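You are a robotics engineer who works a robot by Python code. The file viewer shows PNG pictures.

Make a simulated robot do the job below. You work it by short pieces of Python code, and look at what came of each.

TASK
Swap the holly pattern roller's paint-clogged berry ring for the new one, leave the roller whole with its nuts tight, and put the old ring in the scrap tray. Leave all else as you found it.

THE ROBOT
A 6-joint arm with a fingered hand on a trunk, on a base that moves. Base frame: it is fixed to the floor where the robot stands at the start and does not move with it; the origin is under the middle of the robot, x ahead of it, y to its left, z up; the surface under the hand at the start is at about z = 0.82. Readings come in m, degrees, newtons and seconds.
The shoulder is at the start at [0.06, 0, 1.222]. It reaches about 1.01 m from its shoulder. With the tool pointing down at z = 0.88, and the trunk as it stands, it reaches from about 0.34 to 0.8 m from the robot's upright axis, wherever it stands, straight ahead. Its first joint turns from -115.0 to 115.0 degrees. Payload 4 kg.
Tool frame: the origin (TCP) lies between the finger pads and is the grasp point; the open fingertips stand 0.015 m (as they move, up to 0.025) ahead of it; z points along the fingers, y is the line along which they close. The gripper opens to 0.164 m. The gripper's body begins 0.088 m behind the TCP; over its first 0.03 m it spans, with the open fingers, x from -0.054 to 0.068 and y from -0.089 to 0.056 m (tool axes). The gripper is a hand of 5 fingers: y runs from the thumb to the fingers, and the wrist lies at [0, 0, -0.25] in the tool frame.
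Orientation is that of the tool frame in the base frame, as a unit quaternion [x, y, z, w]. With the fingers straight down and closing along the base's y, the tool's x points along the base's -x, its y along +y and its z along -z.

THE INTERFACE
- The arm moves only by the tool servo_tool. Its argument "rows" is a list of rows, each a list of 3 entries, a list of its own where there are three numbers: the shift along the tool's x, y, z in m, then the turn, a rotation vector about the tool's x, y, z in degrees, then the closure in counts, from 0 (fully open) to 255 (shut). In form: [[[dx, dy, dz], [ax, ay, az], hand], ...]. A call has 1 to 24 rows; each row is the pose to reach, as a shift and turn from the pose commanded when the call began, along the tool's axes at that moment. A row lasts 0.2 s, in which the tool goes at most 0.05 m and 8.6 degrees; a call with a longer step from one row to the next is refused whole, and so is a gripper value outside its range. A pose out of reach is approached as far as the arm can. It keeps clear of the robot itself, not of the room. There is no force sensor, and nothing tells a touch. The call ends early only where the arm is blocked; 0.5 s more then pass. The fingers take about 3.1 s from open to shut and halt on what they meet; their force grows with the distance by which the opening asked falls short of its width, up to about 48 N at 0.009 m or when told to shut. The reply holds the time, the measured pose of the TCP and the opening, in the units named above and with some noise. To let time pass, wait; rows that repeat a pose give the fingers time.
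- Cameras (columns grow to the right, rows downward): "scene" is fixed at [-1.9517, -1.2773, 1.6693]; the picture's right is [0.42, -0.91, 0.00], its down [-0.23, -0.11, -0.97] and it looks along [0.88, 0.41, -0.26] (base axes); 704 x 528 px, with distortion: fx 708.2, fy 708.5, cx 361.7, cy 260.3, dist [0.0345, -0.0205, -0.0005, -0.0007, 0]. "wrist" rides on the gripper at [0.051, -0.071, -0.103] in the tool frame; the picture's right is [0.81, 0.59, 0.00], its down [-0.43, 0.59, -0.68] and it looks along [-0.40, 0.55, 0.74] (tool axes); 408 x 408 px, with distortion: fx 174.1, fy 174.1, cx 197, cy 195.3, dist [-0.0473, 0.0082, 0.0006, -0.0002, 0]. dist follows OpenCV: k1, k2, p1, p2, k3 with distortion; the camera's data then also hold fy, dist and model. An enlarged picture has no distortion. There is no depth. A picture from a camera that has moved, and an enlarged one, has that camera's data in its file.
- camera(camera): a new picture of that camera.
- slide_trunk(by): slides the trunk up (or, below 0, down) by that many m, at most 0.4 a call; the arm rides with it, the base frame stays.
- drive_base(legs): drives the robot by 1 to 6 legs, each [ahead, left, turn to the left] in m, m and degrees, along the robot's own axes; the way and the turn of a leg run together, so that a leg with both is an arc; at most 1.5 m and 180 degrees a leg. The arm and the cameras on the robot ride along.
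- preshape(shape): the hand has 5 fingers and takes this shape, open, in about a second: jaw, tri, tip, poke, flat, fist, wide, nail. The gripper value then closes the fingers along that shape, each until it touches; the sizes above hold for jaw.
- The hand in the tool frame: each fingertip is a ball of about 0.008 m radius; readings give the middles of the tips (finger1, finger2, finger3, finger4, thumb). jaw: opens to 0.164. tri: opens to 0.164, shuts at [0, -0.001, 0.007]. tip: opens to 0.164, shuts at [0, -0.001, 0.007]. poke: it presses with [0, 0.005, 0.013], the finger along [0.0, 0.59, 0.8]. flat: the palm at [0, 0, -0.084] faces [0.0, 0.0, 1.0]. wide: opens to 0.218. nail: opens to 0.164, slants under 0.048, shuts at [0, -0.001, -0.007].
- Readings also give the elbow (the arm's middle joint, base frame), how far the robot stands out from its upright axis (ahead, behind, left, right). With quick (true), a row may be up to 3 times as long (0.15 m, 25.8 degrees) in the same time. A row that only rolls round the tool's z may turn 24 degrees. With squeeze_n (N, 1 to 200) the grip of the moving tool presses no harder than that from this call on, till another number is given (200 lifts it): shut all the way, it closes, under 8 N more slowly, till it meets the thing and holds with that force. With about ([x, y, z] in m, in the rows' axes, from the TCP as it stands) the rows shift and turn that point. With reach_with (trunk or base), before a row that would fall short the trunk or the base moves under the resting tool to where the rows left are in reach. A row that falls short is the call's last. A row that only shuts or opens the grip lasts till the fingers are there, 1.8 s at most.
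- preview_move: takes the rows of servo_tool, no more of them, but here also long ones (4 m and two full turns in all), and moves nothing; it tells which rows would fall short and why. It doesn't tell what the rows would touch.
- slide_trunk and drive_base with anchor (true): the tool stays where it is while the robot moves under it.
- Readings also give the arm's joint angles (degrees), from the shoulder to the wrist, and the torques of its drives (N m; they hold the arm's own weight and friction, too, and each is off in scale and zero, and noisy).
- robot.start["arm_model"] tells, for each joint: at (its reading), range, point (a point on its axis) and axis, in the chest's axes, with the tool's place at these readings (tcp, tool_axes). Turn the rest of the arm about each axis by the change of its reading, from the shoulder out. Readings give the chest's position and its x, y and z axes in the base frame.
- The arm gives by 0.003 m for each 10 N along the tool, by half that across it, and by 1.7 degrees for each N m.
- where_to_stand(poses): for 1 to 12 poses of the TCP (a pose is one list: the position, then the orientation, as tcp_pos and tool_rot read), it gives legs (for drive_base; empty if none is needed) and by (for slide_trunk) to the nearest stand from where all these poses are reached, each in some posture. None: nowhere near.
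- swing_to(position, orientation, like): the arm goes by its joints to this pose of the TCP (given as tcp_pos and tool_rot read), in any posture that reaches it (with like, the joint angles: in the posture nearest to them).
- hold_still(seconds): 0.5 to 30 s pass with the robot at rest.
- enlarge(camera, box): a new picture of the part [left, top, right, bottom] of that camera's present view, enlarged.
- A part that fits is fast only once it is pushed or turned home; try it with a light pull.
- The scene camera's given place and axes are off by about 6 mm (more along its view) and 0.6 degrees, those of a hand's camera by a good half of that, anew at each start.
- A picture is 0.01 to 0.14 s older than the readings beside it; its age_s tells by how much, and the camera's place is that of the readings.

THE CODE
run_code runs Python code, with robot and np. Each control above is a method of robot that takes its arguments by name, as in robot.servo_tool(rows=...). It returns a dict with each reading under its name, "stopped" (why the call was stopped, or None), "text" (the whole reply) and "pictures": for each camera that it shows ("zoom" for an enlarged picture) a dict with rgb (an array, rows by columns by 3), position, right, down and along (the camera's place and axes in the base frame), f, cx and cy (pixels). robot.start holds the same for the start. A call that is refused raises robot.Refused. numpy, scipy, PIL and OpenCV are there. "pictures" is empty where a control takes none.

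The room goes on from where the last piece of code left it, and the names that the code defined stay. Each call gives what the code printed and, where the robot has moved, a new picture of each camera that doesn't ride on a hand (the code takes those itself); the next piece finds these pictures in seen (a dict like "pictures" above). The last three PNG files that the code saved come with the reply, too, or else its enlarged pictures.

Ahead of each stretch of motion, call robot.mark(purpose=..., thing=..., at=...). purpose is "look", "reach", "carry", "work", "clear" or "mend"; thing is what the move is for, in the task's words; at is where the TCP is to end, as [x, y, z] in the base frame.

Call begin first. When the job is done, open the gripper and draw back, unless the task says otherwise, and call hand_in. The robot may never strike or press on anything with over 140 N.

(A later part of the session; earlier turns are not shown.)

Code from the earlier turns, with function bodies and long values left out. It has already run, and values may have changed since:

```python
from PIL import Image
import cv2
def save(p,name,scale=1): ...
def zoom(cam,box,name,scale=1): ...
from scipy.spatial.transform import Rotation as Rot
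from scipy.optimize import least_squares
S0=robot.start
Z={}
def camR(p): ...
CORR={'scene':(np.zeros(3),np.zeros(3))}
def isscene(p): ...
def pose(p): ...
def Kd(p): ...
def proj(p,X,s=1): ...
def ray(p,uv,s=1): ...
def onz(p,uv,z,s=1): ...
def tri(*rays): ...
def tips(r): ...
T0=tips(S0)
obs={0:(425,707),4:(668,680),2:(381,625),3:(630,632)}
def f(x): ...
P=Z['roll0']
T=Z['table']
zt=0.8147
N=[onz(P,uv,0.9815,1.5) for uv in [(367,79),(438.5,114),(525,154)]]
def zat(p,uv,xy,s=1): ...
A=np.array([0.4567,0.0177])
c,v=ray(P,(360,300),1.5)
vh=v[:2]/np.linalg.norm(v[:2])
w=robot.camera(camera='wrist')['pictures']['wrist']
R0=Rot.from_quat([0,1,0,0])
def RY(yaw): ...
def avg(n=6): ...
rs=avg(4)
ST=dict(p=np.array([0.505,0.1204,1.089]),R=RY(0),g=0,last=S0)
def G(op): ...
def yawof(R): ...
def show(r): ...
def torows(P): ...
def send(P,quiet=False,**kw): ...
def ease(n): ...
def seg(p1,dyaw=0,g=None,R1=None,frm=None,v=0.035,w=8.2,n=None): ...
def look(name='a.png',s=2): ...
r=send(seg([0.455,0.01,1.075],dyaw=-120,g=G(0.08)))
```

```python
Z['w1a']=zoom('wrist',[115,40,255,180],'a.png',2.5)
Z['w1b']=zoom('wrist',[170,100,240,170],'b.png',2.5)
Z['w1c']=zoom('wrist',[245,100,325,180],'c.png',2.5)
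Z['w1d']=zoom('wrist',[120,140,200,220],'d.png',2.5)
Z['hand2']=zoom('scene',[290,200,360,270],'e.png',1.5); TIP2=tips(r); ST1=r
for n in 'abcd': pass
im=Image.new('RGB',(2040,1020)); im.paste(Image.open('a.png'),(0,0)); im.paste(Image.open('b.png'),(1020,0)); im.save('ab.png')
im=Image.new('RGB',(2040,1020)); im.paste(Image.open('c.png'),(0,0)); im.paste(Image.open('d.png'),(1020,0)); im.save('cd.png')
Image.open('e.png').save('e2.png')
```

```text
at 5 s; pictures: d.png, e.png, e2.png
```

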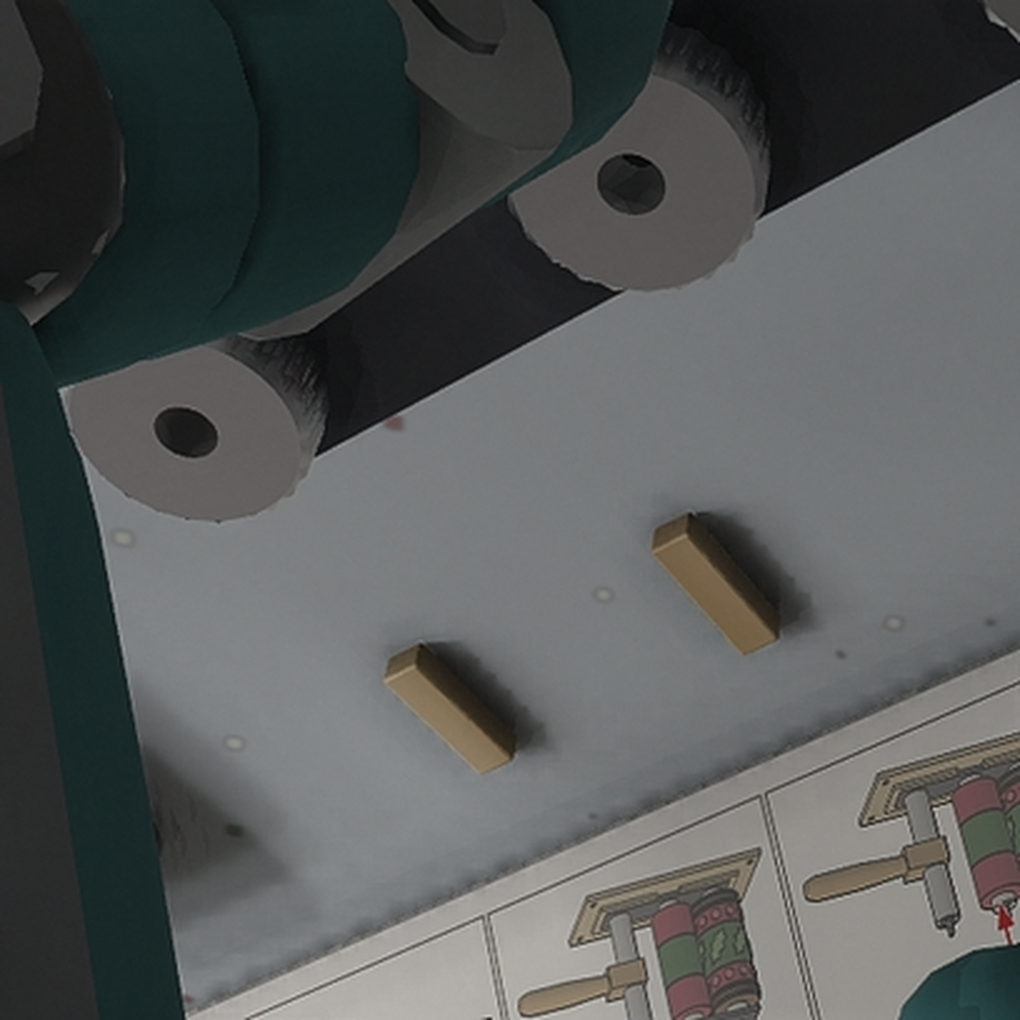

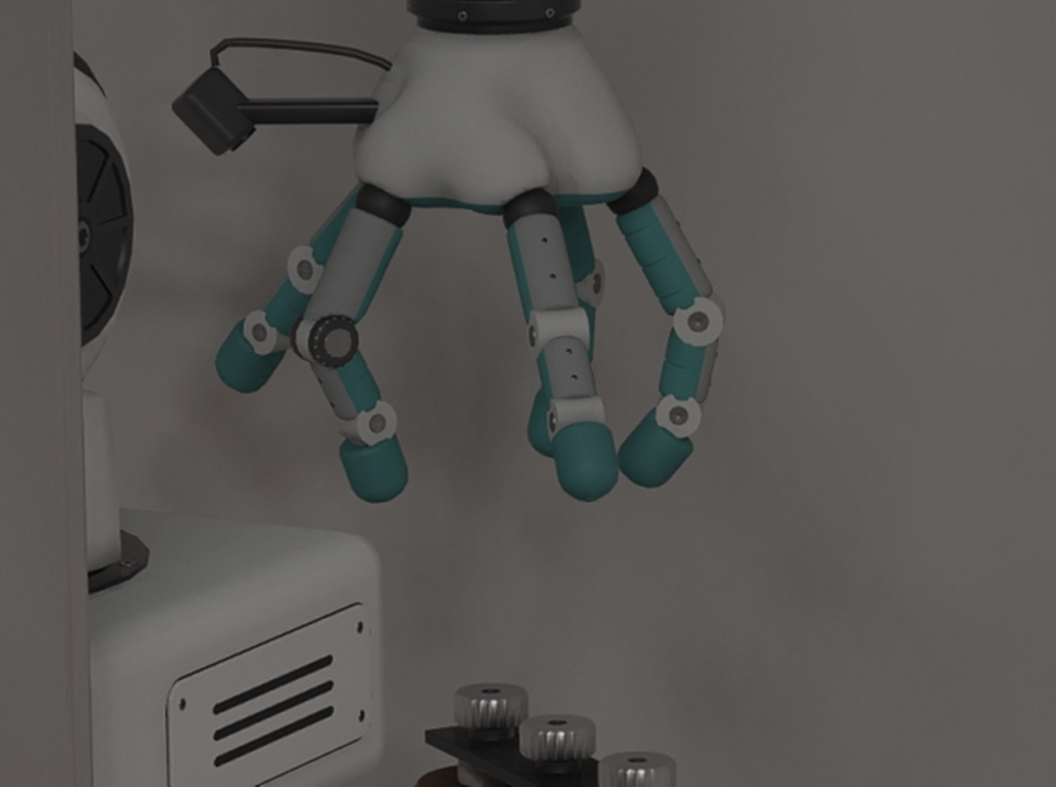

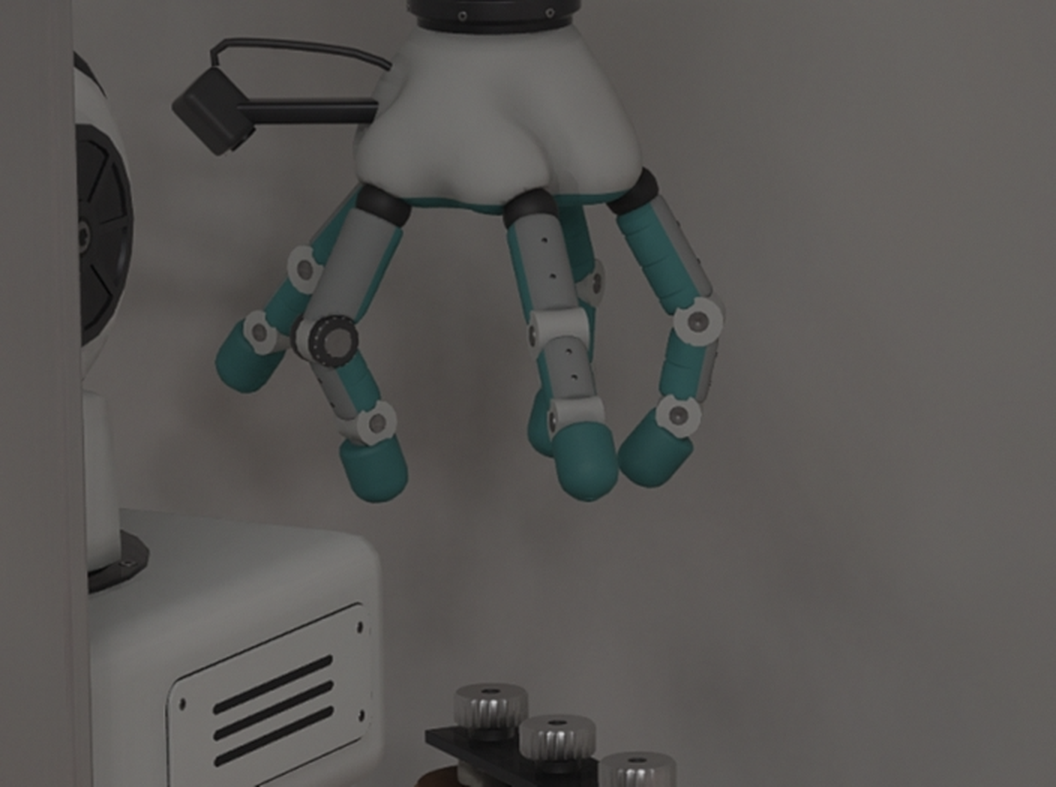

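View /workdir/runs/start0/a.png

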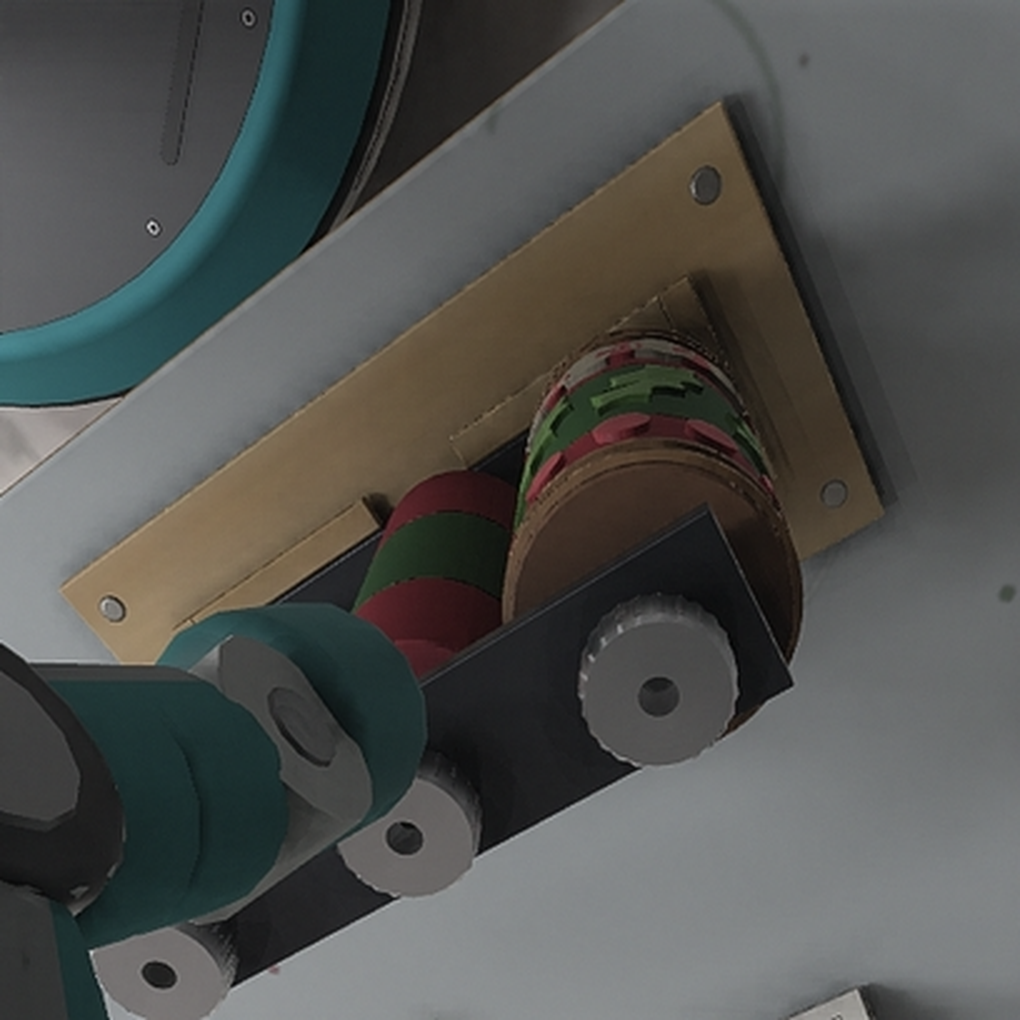

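View /workdir/runs/start0/b.png

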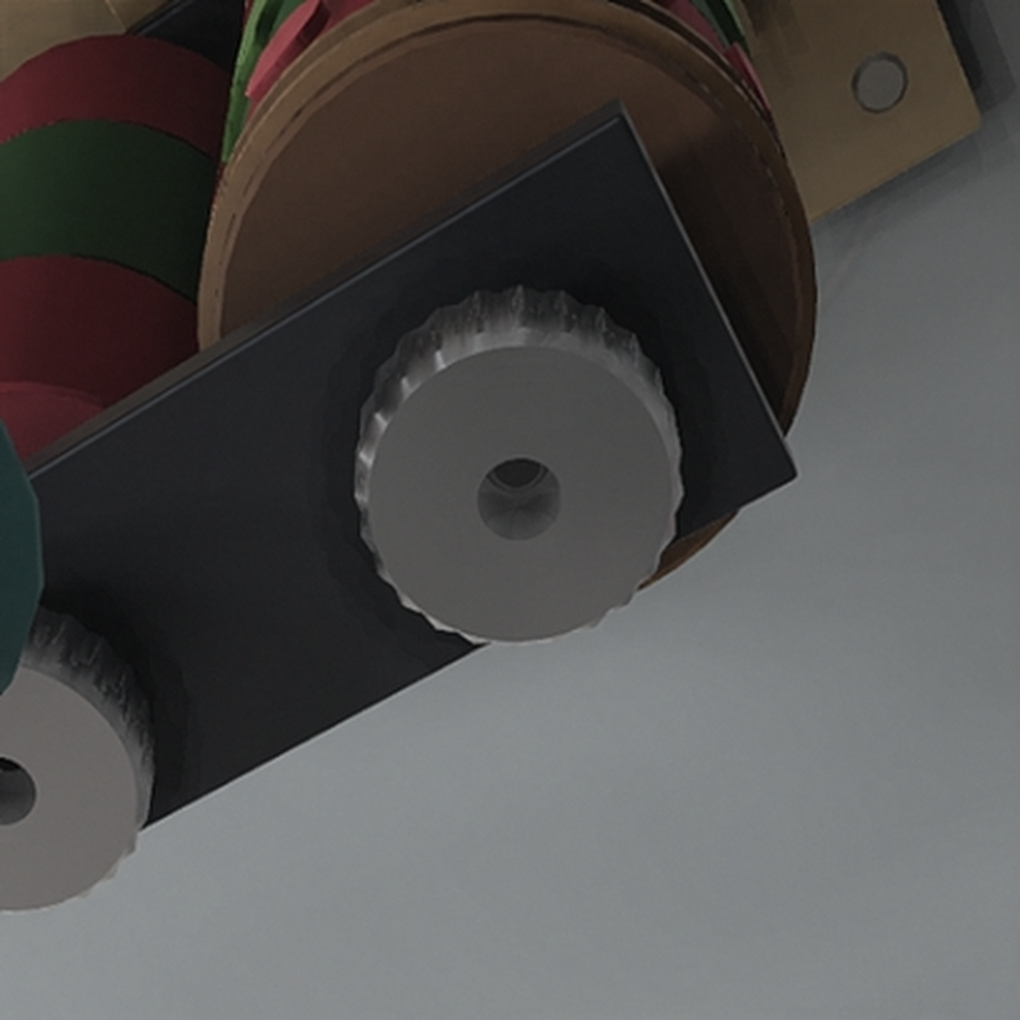

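View /workdir/runs/start0/c.png

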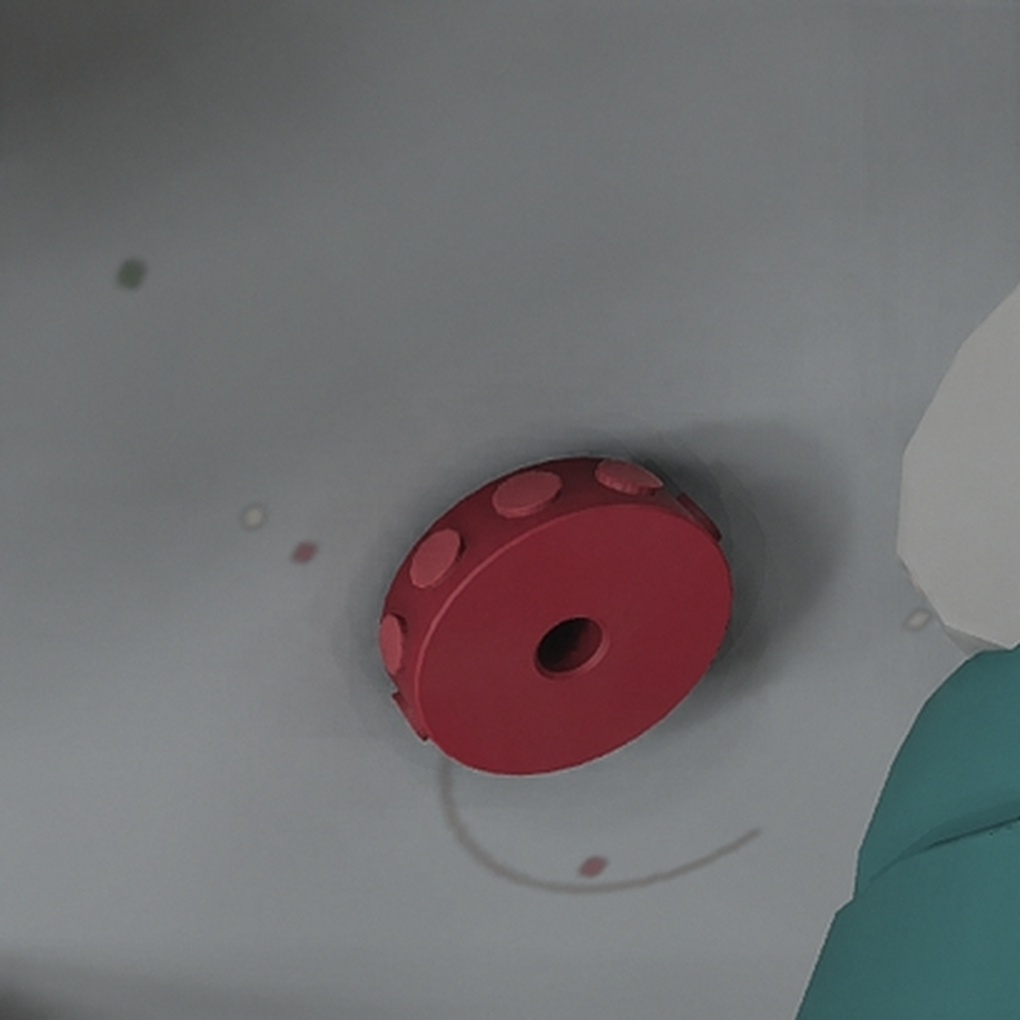

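```python
OBS=[] # (view, name, uv, scale)
def ob(v,s,**k):
    for n,uv in k.items(): OBS.append((v,n,uv,s))
ob('w0',2,n1=(299,55),sA=(525,380),sB=(232,382),jA=(570,427),jB=(195,430),bA=(436,266),bB=(210,268),spG=(70,533),spR=(351,677),spD=(549,512))
ob('w1a',2.5,sA=(706,185),sB=(834,493),sC=(112,609),jA=(722,101),jB=(883,514),jC=(61,592),spD=(804,60))
ob('w1b',2.5,n1=(519,499),bA=(620,109),bB=(797,474))
ob('w1d',2.5,n2=(631,184),n3=(186,432))
ob('w1c',2.5,new=(571,647),spG=(132,273),spR2=(304,552),spR3=(593,867))
ob('roll0',1.5,n1=(367,79),n2=(438.5,114),n3=(525,154),sA=(219,532),sC=(479,685),jA=(175,534),jC=(463,707),bA=(297,122),spR=(264,477),new=(689,347.5),spR2=(662,437),spR3=(860,376))
for n in ['n1','sA','sB','jA','jB','bA','bB','spG','spD']:
    print(n,tri(*[ray(Z[v],uv,s) for v,m,uv,s in OBS if m==n and v[0]=='w']))
r=send(seg([0.4567,0.018,1.025],dyaw=-125,g=G(0.038)))
print(r['fingertips'])
W2=look('a.png'); ST2=r
```

```text
n1 (array([0.4563, 0.0224, 1.0051]), [0.0006, 0.0006])
sA (array([0.449 , 0.0708, 0.8624]), [0.0005, 0.0005])
sB (array([0.5052, 0.0307, 0.8581]), [0.0005, 0.0005])
jA (array([0.4452, 0.0838, 0.8674]), [0.0006, 0.0006])
jB (array([0.5183, 0.0319, 0.8597]), [0.0003, 0.0003])
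bA (array([0.4539, 0.0453, 0.9908]), [0.0003, 0.0003])
bB (array([0.4789, 0.0273, 0.9889]), [0.0002, 0.0002])
spG (array([0.5616, 0.0274, 0.8507]), [0.0004, 0.0004])
spD (array([0.458 , 0.0959, 0.8581]), [0.0005, 0.0005])
t 9.5 stop None tcp [0.4561, 0.0169, 1.0273] err mm [-0.6 -1.1  2.3] rot err [0.03 0.25 0.  ] open 0.0374
  j [-2.2, 11.0, 0.0, 128.7, 0.1, 40.5, 157.2] tq [0.51, -13.6, 0.72, -6.36, 0.23, -0.12, -0.13]
[[0.112, -0.0361, -0.0102], [0.0141, 0.0206, 0.0063], [-0.0157, 0.021, 0.0053], [-0.1117, -0.036, -0.0108], [-0.0005, -0.0257, 0.0064]]
at 9 s; pictures: scene, a.png
```

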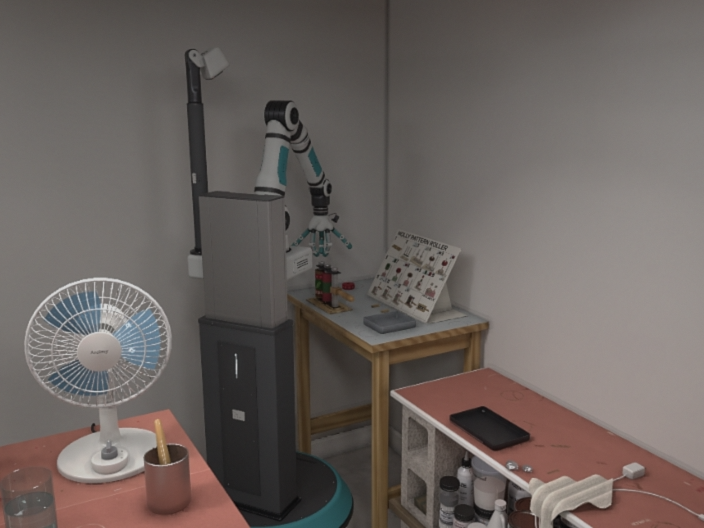

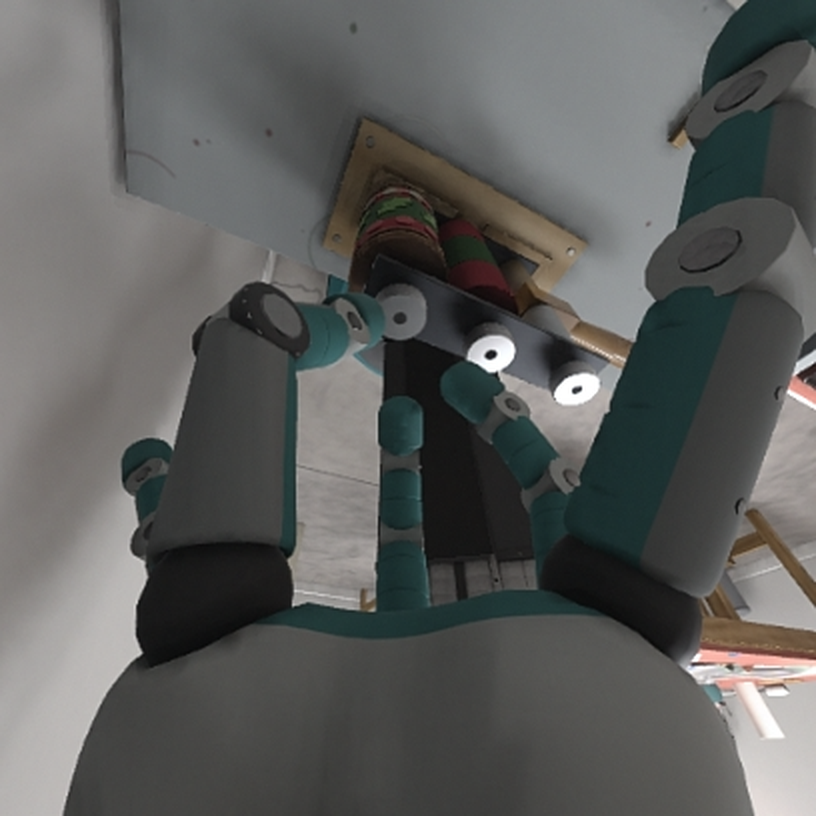

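```python
Z['w2a']=zoom('wrist',[150,40,310,200],'a.png',2.5)
Z['w2b']=zoom('wrist',[175,110,305,240],'b.png',2.5)
Z['hand3']=zoom('scene',[285,215,360,300],'c.png',1.5); TIP3=tips(ST2)
```

```text
at 9 s; pictures: a.png, b.png, c.png
```

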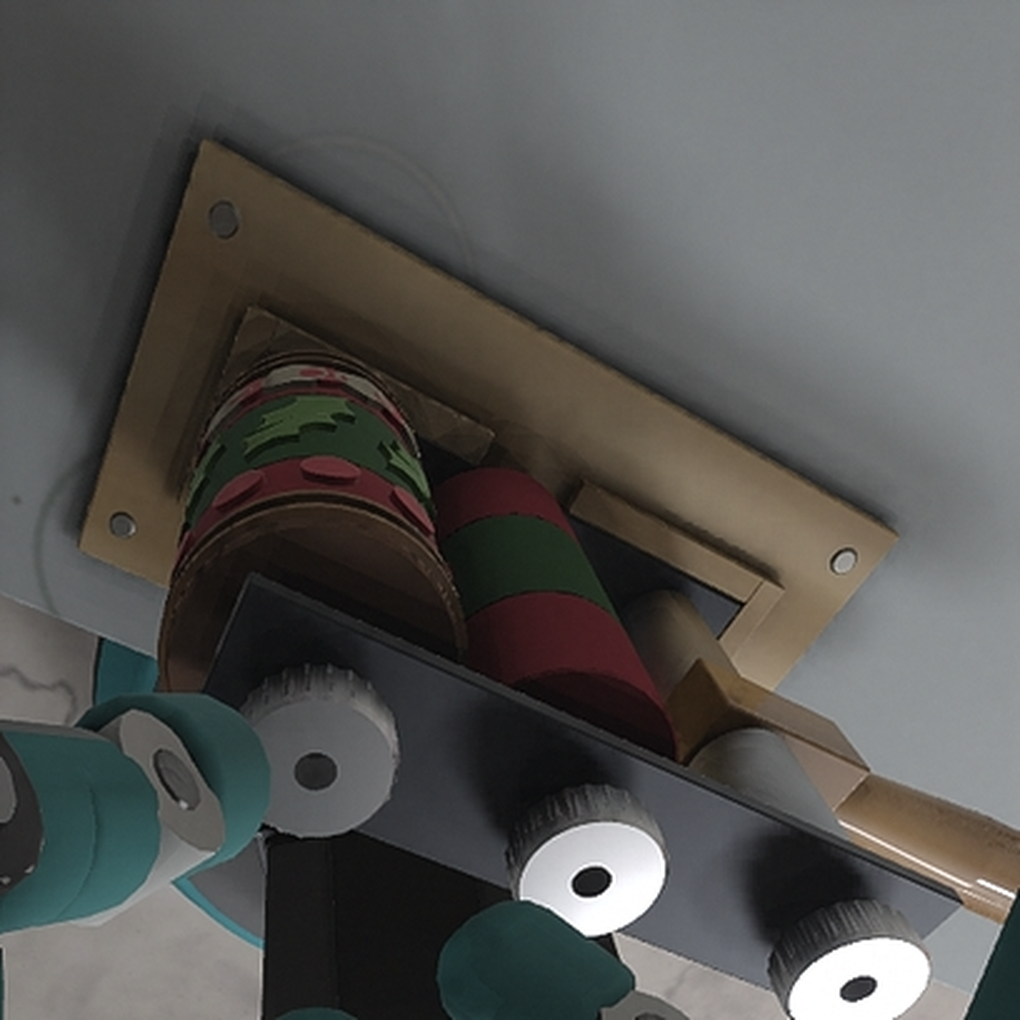

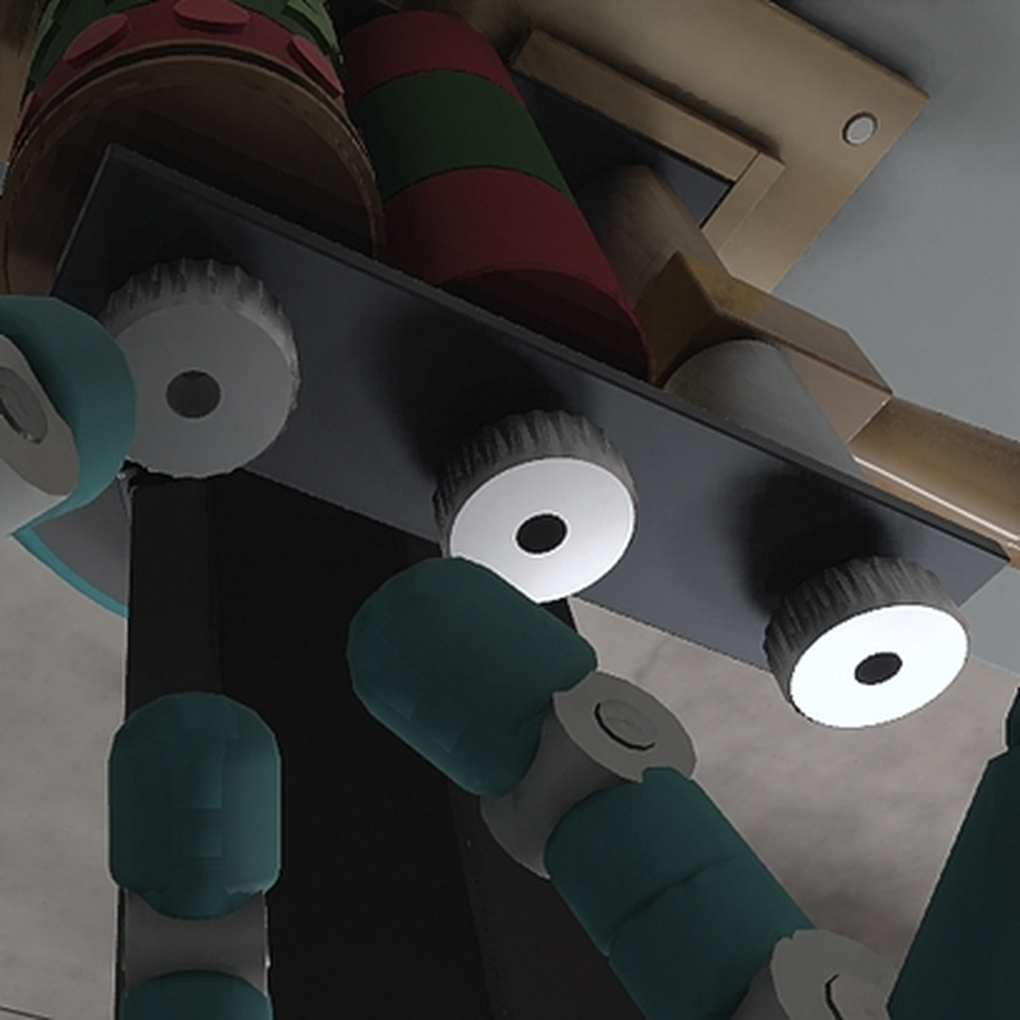

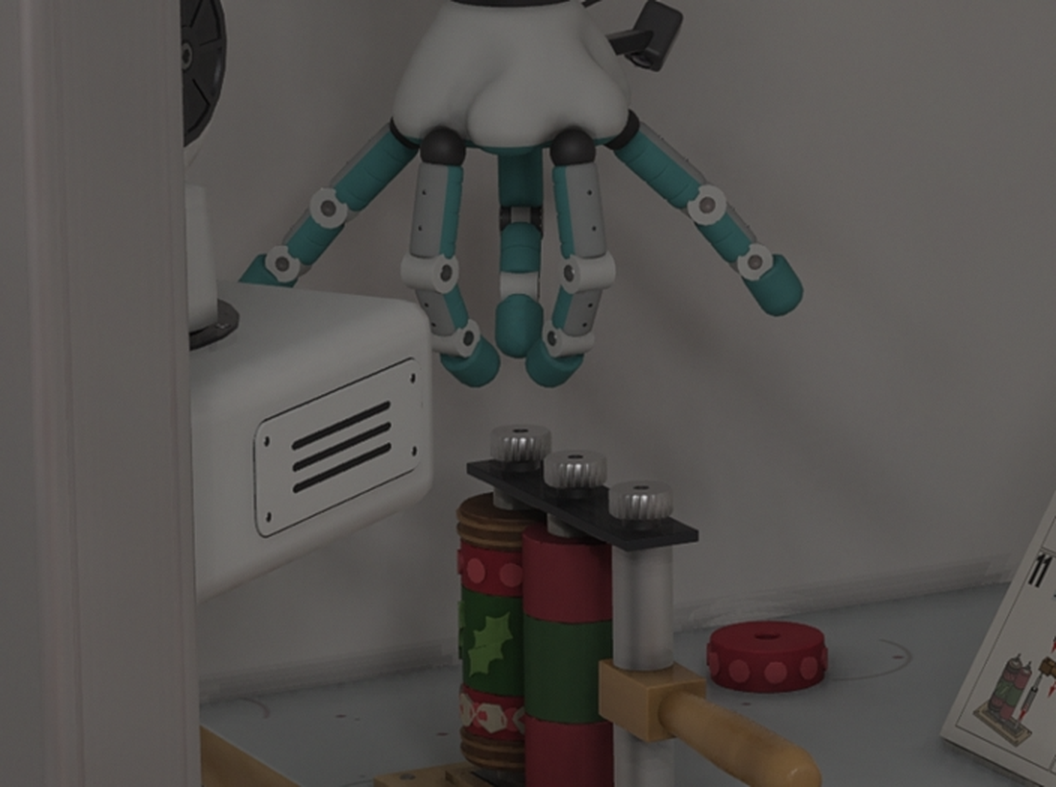

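```python
ob('w2a',2.5,sA=(123,524),sB=(224,218),sD=(844,561),jA=(80,548),jB=(203,139),jD=(899,537),spD=(16,499))
ob('w2b',2.5,n1=(193,394),n2=(540.5,534),n3=(878,668),bB=(108,152),bD=(1009,562))
ob('roll0',1.5,sD=(691,649),jD=(738,656),bD=(599,211))
KN=[('hand0',T0[i],o,1.5) for i,o in obs.items()]
KN+=[('hand2',TIP2[4],(378,475),1.5),('hand2',TIP2[3],(588,473),1.5),('hand2',TIP2[2],(648,460),1.5),('hand2',TIP2[0],(243,366),1.5)]
KN+=[('hand3',TIP3[1],(549,364),1.5),('hand3',TIP3[2],(477,364),1.5),('hand3',TIP3[4],(519,334),1.5),('hand3',TIP3[0],(780,293),1.5)]
def station(v): 
    p=Z[v]; return None if isscene(p) else tuple(np.round(p['position'],4))
SOFF={}
_pose0=pose
def pose(p):
    R,c=_pose0(p)
    if not isscene(p):
        k=tuple(np.round(p['position'],4))
        if k in SOFF:
            rv,dc=SOFF[k]; return Rot.from_rotvec(rv).as_matrix()@R,c+dc
    return R,c
PT={}
def BA(flat=(),sp=0.0004,sr=0.05,verbose=True):
    cnt={}
    for v,n,uv,s in OBS: cnt.setdefault(n,set()).add(station(v))
    names=[n for n in cnt if len(cnt[n])>1]
    sts=sorted({station(v) for v,n,uv,s in OBS if station(v)})
    X0=[PT[n] if n in PT else tri(*[ray(Z[v],uv,s) for v,m,uv,s in OBS if m==n])[0] for n in names]
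    x0=np.r_[np.concatenate(CORR.get('wrist',(np.zeros(3),np.zeros(3)))),np.concatenate(CORR['scene']),np.zeros(6*len(sts)),np.ravel(X0)]
    def unpack(x):
        CORR['wrist']=(x[0:3],x[3:6]); CORR['scene']=(x[6:9],x[9:12])
        for i,k in enumerate(sts): SOFF[k]=(x[12+6*i:15+6*i],x[15+6*i:18+6*i])
        X=x[12+6*len(sts):].reshape(-1,3)
        for n,a in zip(names,X): PT[n]=a.copy()
    def f(x):
        unpack(x); res=[]
        for v,n,uv,s in OBS:
            if n in names: res+=list((proj(Z[v],PT[n],s)[0]-uv)/1.5)
        for v,X,uv,s in KN: res+=list((proj(Z[v],X,s)[0]-uv)/4.0)
        res+=list(x[0:3]/np.radians(0.4))+list(x[3:6]/0.0035)+list(x[6:9]/np.radians(0.7))+list(x[9:12]/0.008)
        for i in range(len(sts)): res+=list(x[12+6*i:15+6*i]/np.radians(sr))+list(x[15+6*i:18+6*i]/sp)
        for g in flat:
            zs=np.array([PT[n][2] for n in g]); res+=list((zs-zs.mean())/0.0002)
        return np.array(res)
    o=least_squares(f,x0,x_scale=0.001,loss='soft_l1'); res=f(o.x)
    if verbose:
        print('cost',o.cost,'wrist',np.degrees(o.x[:3]),o.x[3:6]*1000,'scene',np.degrees(o.x[6:9]),o.x[9:12]*1000)
        for k in sts: print(k,np.degrees(SOFF[k][0]),SOFF[k][1]*1000)
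        for n in names: print(n,PT[n],[ (v,np.round(proj(Z[v],PT[n],s)[0]-uv,1).tolist()) for v,m,uv,s in OBS if m==n])
        print([np.round(proj(Z[v],X,s)[0]-uv,1).tolist() for v,X,uv,s in KN])
FL=[('n1','n2','n3'),('sA','sB','sC','sD'),('jA','jB','jC','jD'),('bA','bB','bD'),('spG','spR','spD','spR2','spR3')]
BA(FL)
```

```text
cost 23.607787727721036 wrist [-0.1251  0.1055 -0.0984] [-3.2384 -2.0647 -1.1123] scene [ 0.8082  0.0903 -0.0142] [ 6.4491  0.2843 -0.6321]
(np.float64(0.4188), np.float64(0.0874), np.float64(1.1778)) [ 0.0146 -0.0127 -0.0133] [0.1093 0.2626 0.7853]
(np.float64(0.4533), np.float64(0.0488), np.float64(1.1924)) [-0.0063 -0.0108  0.0052] [ 0.0577 -0.2149 -0.1379]
(np.float64(0.5418), np.float64(-0.0011), np.float64(1.1289)) [0.0062 0.0076 0.0102] [-0.2885  0.1092 -0.2839]
n1 [0.458  0.0156 0.9842] [('w0', [-0.6, 1.9]), ('w1b', [-1.4, 0.3]), ('roll0', [0.4, -0.0]), ('w2b', [-0.1, 0.3])]
sA [0.4498 0.0696 0.8247] [('w0', [0.2, 0.2]), ('w1a', [0.3, 0.5]), ('roll0', [0.1, -0.6]), ('w2a', [-0.1, 1.1])]
sB [0.5118 0.0255 0.8247] [('w0', [0.1, 0.6]), ('w1a', [0.5, 1.2]), ('w2a', [0.1, 1.0])]
jA [0.4458 0.0842 0.8232] [('w0', [-2.4, -0.6]), ('w1a', [-1.5, -0.6]), ('roll0', [-0.0, -0.6]), ('w2a', [-1.7, -0.4])]
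jB [0.5269 0.0266 0.8233] [('w0', [-0.1, -0.2]), ('w1a', [0.2, -1.1]), ('w2a', [0.5, -0.3])]
bA [0.4552 0.041  0.9675] [('w0', [0.1, -1.9]), ('w1b', [0.9, -0.1]), ('roll0', [-1.0, 0.2])]
bB [0.4829 0.0213 0.9674] [('w0', [0.5, -1.4]), ('w1b', [1.5, 0.2]), ('w2b', [-0.0, 0.5])]
spG [0.5733 0.0222 0.8178] [('w0', [0.6, 0.2]), ('w1c', [-0.1, 0.4])]
spR [0.5318 0.0975 0.8178] [('w0', [0.3, 0.1]), ('roll0', [0.4, -0.1])]
spD [0.4601 0.098  0.8178] [('w0', [-0.2, 0.6]), ('w1a', [0.1, -0.4]), ('w2a', [1.7, 0.1])]
sC [ 0.3394 -0.0852  0.8248] [('w1a', [0.2, -0.4]), ('roll0', [0.4, 1.0])]
jC [ 0.3249 -0.0872  0.8232] [('w1a', [-0.4, -0.5]), ('roll0', [0.7, -2.0])]
n2 [ 0.4279 -0.0266  0.9842] [('w1d', [-0.4, -0.3]), ('roll0', [0.5, -1.0]), ('w2b', [-0.1, -0.6])]
n3 [ 0.3932 -0.0754  0.9842] [('w1d', [-0.3, 0.3]), ('roll0', [-0.0, -0.2]), ('w2b', [-0.4, -0.5])]
new [0.6757 0.0054 0.8379] [('w1c', [0.0, 0.1]), ('roll0', [-0.2, 0.1])]
spR2 [ 0.6325 -0.0051  0.8178] [('w1c', [0.0, 0.1]), ('roll0', [-0.1, 0.3])]
spR3 [ 0.7323 -0.0351  0.8178] [('w1c', [-0.0, -0.1]), ('roll0', [0.2, -0.3])]
sD [ 0.4012 -0.1292  0.8248] [('w2a', [-0.0, -0.2]), ('roll0', [-0.1, 0.6])]
jD [ 0.4046 -0.1441  0.8233] [('w2a', [0.2, -0.4]), ('roll0', [-0.5, 1.2])]
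bD [ 0.3951 -0.1004  0.9676] [('w2b', [-0.0, -0.2]), ('roll0', [-0.1, 1.0])]
[[0.4, 4.9], [-4.5, 7.0], [0.4, 4.1], [-2.4, 4.3], [12.3, -3.9], [-0.4, 1.0], [-3.4, -6.5], [4.2, 1.2], [-3.1, -5.3], [-1.5, -7.6], [-1.6, 0.2], [-1.0, -1.1]]
at 9 s; pictures: none, as the robot has not moved
```

```python
def intool(r,p,uv,s,az,off):
    c,v=ray(p,uv,s); R=Rot.from_quat(r['tool_rot']); c=R.inv().apply(c-np.array(r['tcp_pos'])); v=R.inv().apply(v)
    a=np.radians(az); er=np.array([np.cos(a),np.sin(a),0]); en=np.array([-np.sin(a),np.cos(a),0])
    t=(off-c@en)/(v@en); X=c+t*v; return np.array([X@er,X[2]])*1000
print('DIP f2',intool(ST2,Z['w2b'],(626,722),2.5,54,-0.009),'PIP',intool(ST2,Z['w2b'],(868,1005),2.5,54,-0.010),'tip',intool(ST2,Z['w2b'],(432,642),2.5,54,0))
print('DIP thumb',intool(ST2,Z['w2a'],(174,778),2.5,-90,0.009))
Z['h3z']=zoom('scene',[311,236,341,276],'a.png',2)
Z['w2c']=zoom('wrist',[160,150,280,270],'b.png',2.5)
p=Z['w2c']; im=cv2.imread('b.png')
for t in TIP3[[1,2,4]]:
    u=proj(p,t,2.5)[0]; R_,c_=pose(p); rad=0.008/np.linalg.norm(t-c_)*p['f']*2.5
    cv2.circle(im,tuple(int(a) for a in u),int(rad),(0,0,255),1)
cv2.imwrite('b.png',im)
```

```text
DIP f2 [42.8188 -7.3437] PIP [ 56.7978 -37.8108] tip [28.5241  9.3479]
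DIP thumb [ 36.1438 -11.6914]
at 9 s; pictures: a.png, b.png
```

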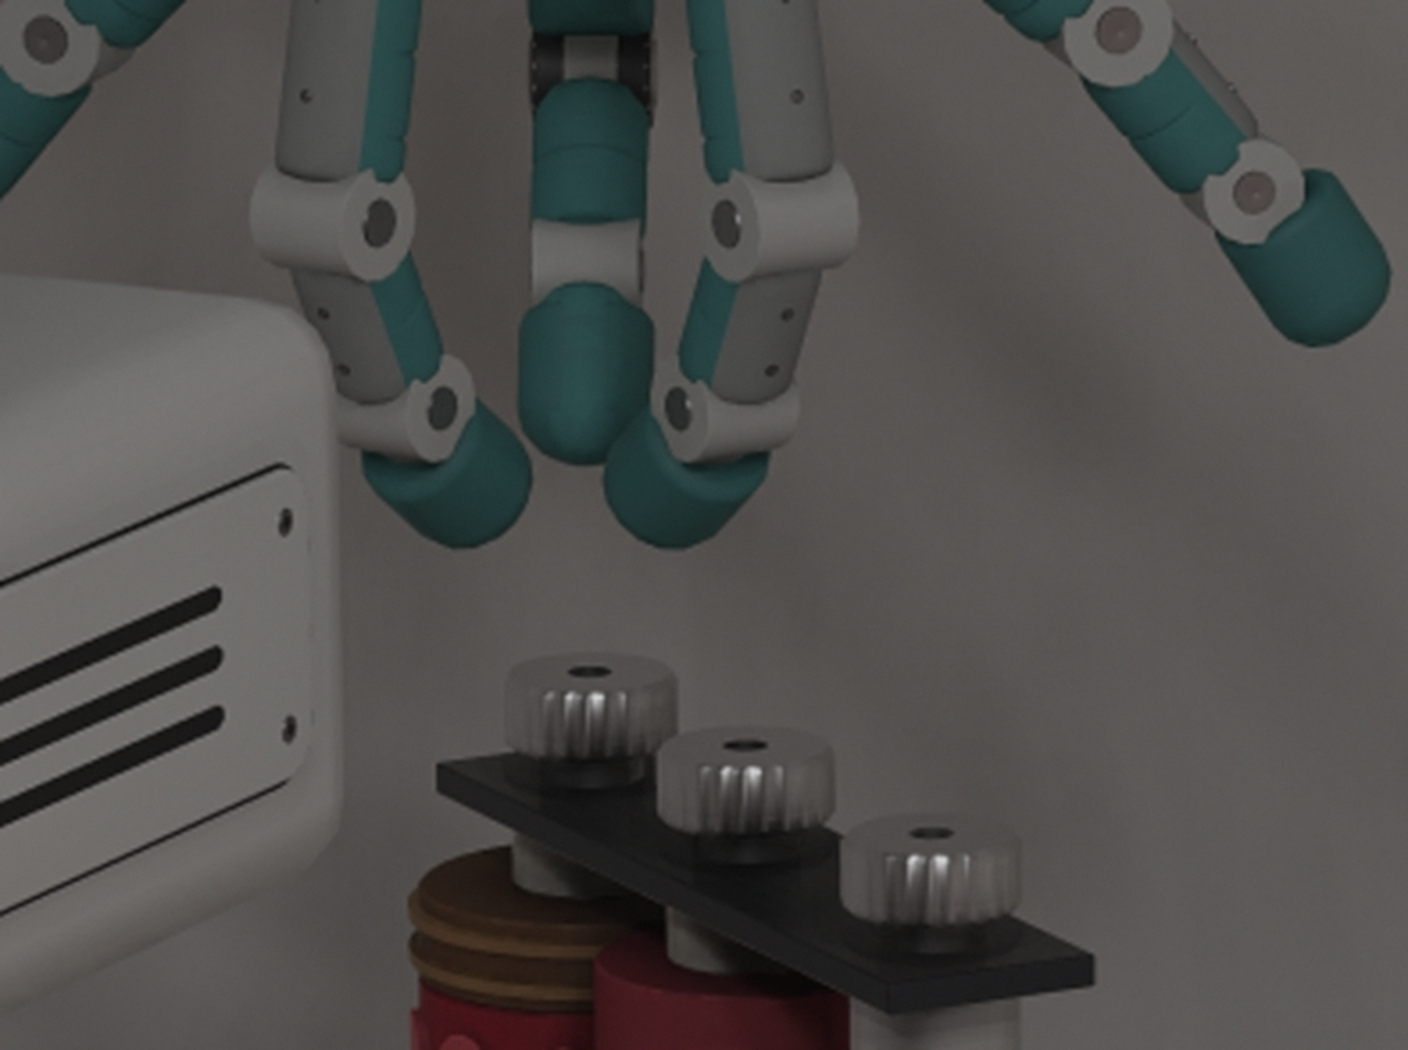

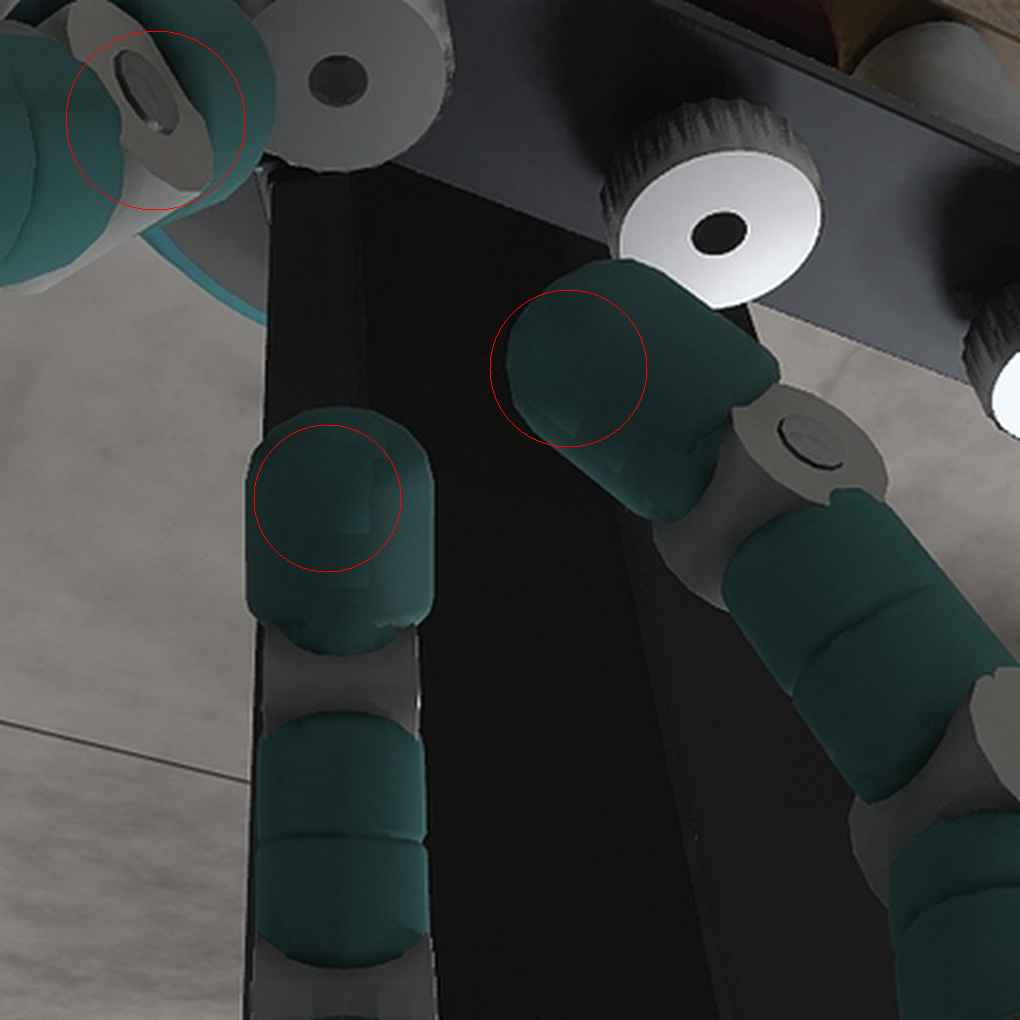

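```python
def toolpt(r,q): return np.array(r['tcp_pos'])+Rot.from_quat(r['tool_rot']).apply(q)
def pol(r_,az,z): return np.array([r_*np.cos(np.radians(az)),r_*np.sin(np.radians(az)),z])
for q,uv in [(pol(0.027,126,0.007),(340,503)),(pol(0.041,126,-0.008),(342,680)),(pol(0.052,126,-0.030),(343,900))]:
    X=toolpt(ST2,q); pu=proj(Z['w2c'],X,2.5)[0]; print(pu,uv)
    KN.append(('w2c',X,(uv[0],pu[1]),2.5))
BA(FL,verbose=False)
print(CORR, [PT[n] for n in ('n1','n2','n3','spG','new')]); print([np.round(proj(Z[v],X,s)[0]-uv,1).tolist() for v,X,uv,s in KN])
```

```text
[330.6631 491.4377] (340, 503)
[330.8116 682.4364] (342, 680)
[331.8301 926.0893] (343, 900)
{'scene': (array([0.0141, 0.0031, 0.0006]), array([ 0.0062,  0.0056, -0.0012])), 'wrist': (array([-0.0022,  0.0007,  0.    ]), array([-0.0032, -0.002 , -0.0008]))} [array([0.458 , 0.0162, 0.9843]), array([ 0.4279, -0.0259,  0.9843]), array([ 0.3932, -0.0745,  0.9843]), array([0.5733, 0.0226, 0.8179]), array([0.6755, 0.0056, 0.8381])]
[[1.2, 5.1], [-3.7, 7.0], [0.4, 4.4], [-2.1, 4.4], [13.5, -3.6], [1.4, 1.1], [-2.1, -6.5], [4.7, 1.5], [-2.0, -5.1], [-0.5, -7.3], [-0.8, 0.4], [0.0, -1.1], [-3.0, -0.2], [-4.4, 0.1], [-3.7, 0.4]]
at 9 s; pictures: none, as the robot has not moved
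```

```python
OFF=np.array([-0.0004,-0.0011,0.0022])
N1,N2,N3=[PT[n].copy() for n in ('n1','n2','n3')]
tg=N1+[0,0,0.0025]
r=send(seg(tg-OFF,g=G(0.033),v=0.012))
print(r['fingertips'])
def both(box_s=[311,248,341,288],box_w=[150,130,270,250]):
    a=zoom('scene',box_s,'a.png',1.5); b=zoom('wrist',box_w,'b.png',2.2); return a,b
a,b=both()
```

```text
t 11.3 stop None tcp [0.4577, 0.0165, 0.9869] err mm [-0.7 -0.8  2.3] rot err [-0.25  0.03  0.16] open 0.034
  j [-2.2, 16.4, 0.0, 129.2, -0.2, 34.5, 157.2] tq [0.48, -13.07, 0.84, -4.49, 0.33, 0.03, -0.1]
[[0.1109, -0.0356, -0.0095], [0.0138, 0.0197, 0.0065], [-0.0141, 0.0207, 0.0054], [-0.1117, -0.036, -0.0108], [-0.0004, -0.0241, 0.0054]]
at 11 s; pictures: scene, a.png, b.png
```

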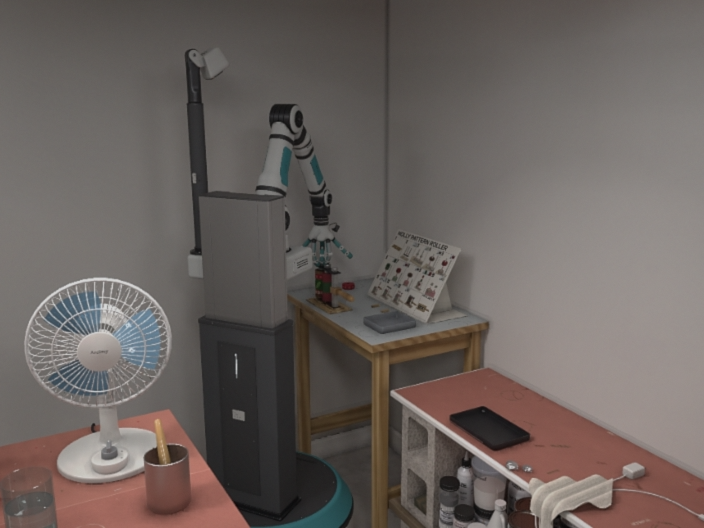

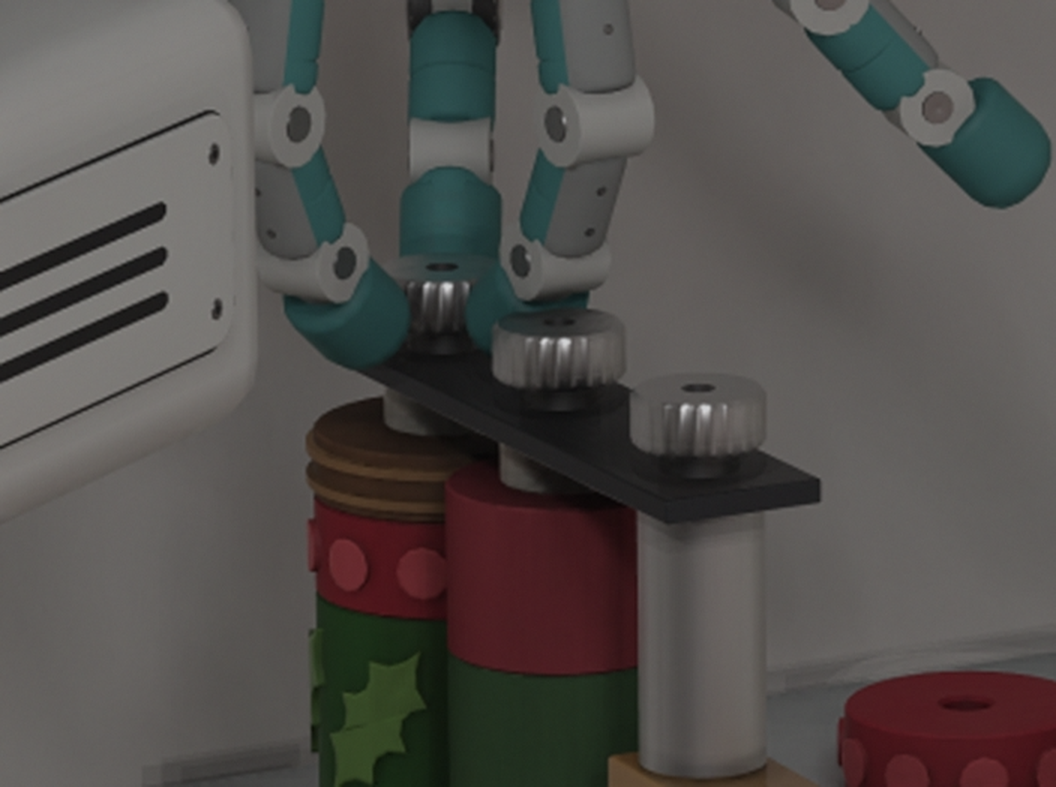

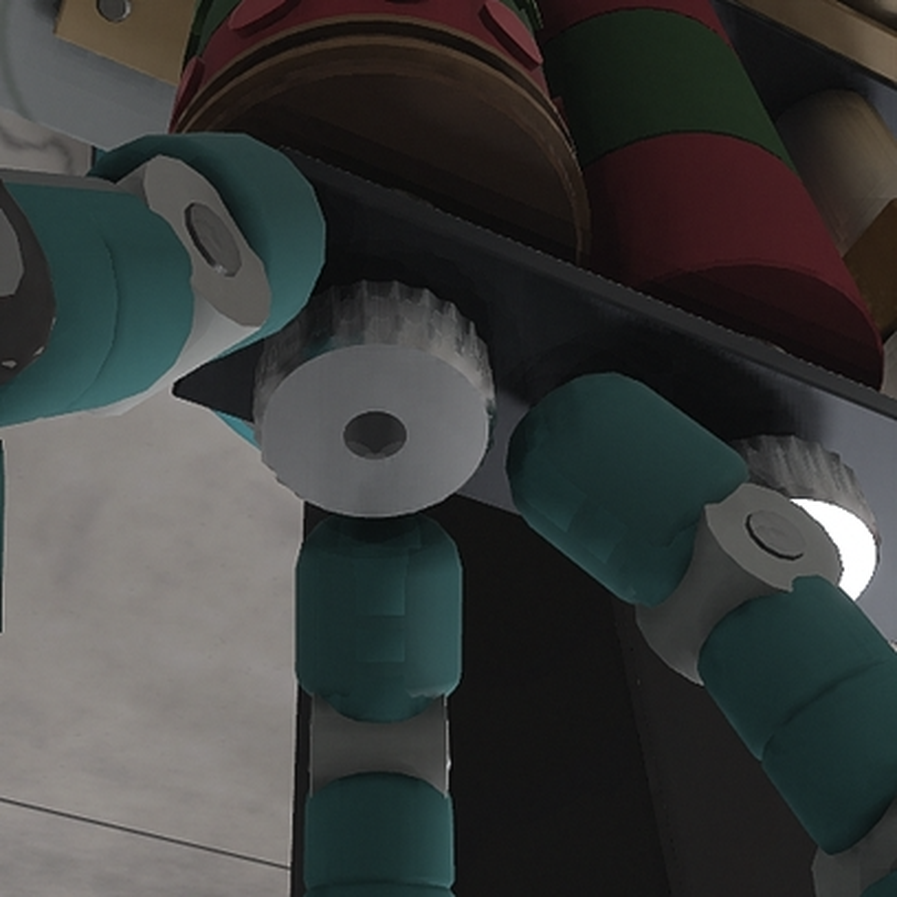

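```python
robot.mark(purpose='work',thing='thumb nut of the pattern axle',at=[float(a) for a in tg])
def grip(g,n=1,**kw):
    return send([(ST['p'],ST['R'],g)]*n,**kw)
r=grip(255,squeeze_n=30); print(r['fingertips'])
a0,b0=both(); Image.open('b.png').save('c.png')
r=send(seg(ST['p'],dyaw=75,w=20)); print(r['fingertips'])
a,b=both()
```

```text
t 12.4 stop None tcp [0.459, 0.0156, 0.9858] err mm [ 0.6 -1.7  1.2] rot err [0.   0.   0.07] open 0.0214
  j [-2.1, 16.4, 0.0, 129.3, 0.1, 34.2, 156.9] tq [0.92, -14.14, 0.69, -5.87, 0.18, -0.02, -0.1]
[[0.1099, -0.0357, -0.0081], [0.0094, 0.0138, 0.0075], [-0.0113, 0.0139, 0.0068], [-0.1086, -0.0352, -0.0055], [0.0001, -0.0195, 0.0053]]
t 14.1 stop None tcp [0.4588, 0.0152, 0.9856] err mm [ 0.4 -2.1  1. ] rot err [-0.24  0.09  0.1 ] open 0.0228
  j [-2.1, 16.6, 0.0, 129.2, -0.4, 34.3, 82.3] tq [2.01, -14.61, 0.65, -4.85, 0.08, 0.38, -0.09]
[[0.0908, -0.0298, 0.0051], [0.0094, 0.0143, 0.0065], [-0.0112, 0.0127, 0.0045], [-0.0998, -0.0315, 0.0004], [-0.0001, -0.0182, 0.0065]]
at 14 s; pictures: scene, c.png, a.png, b.png
```

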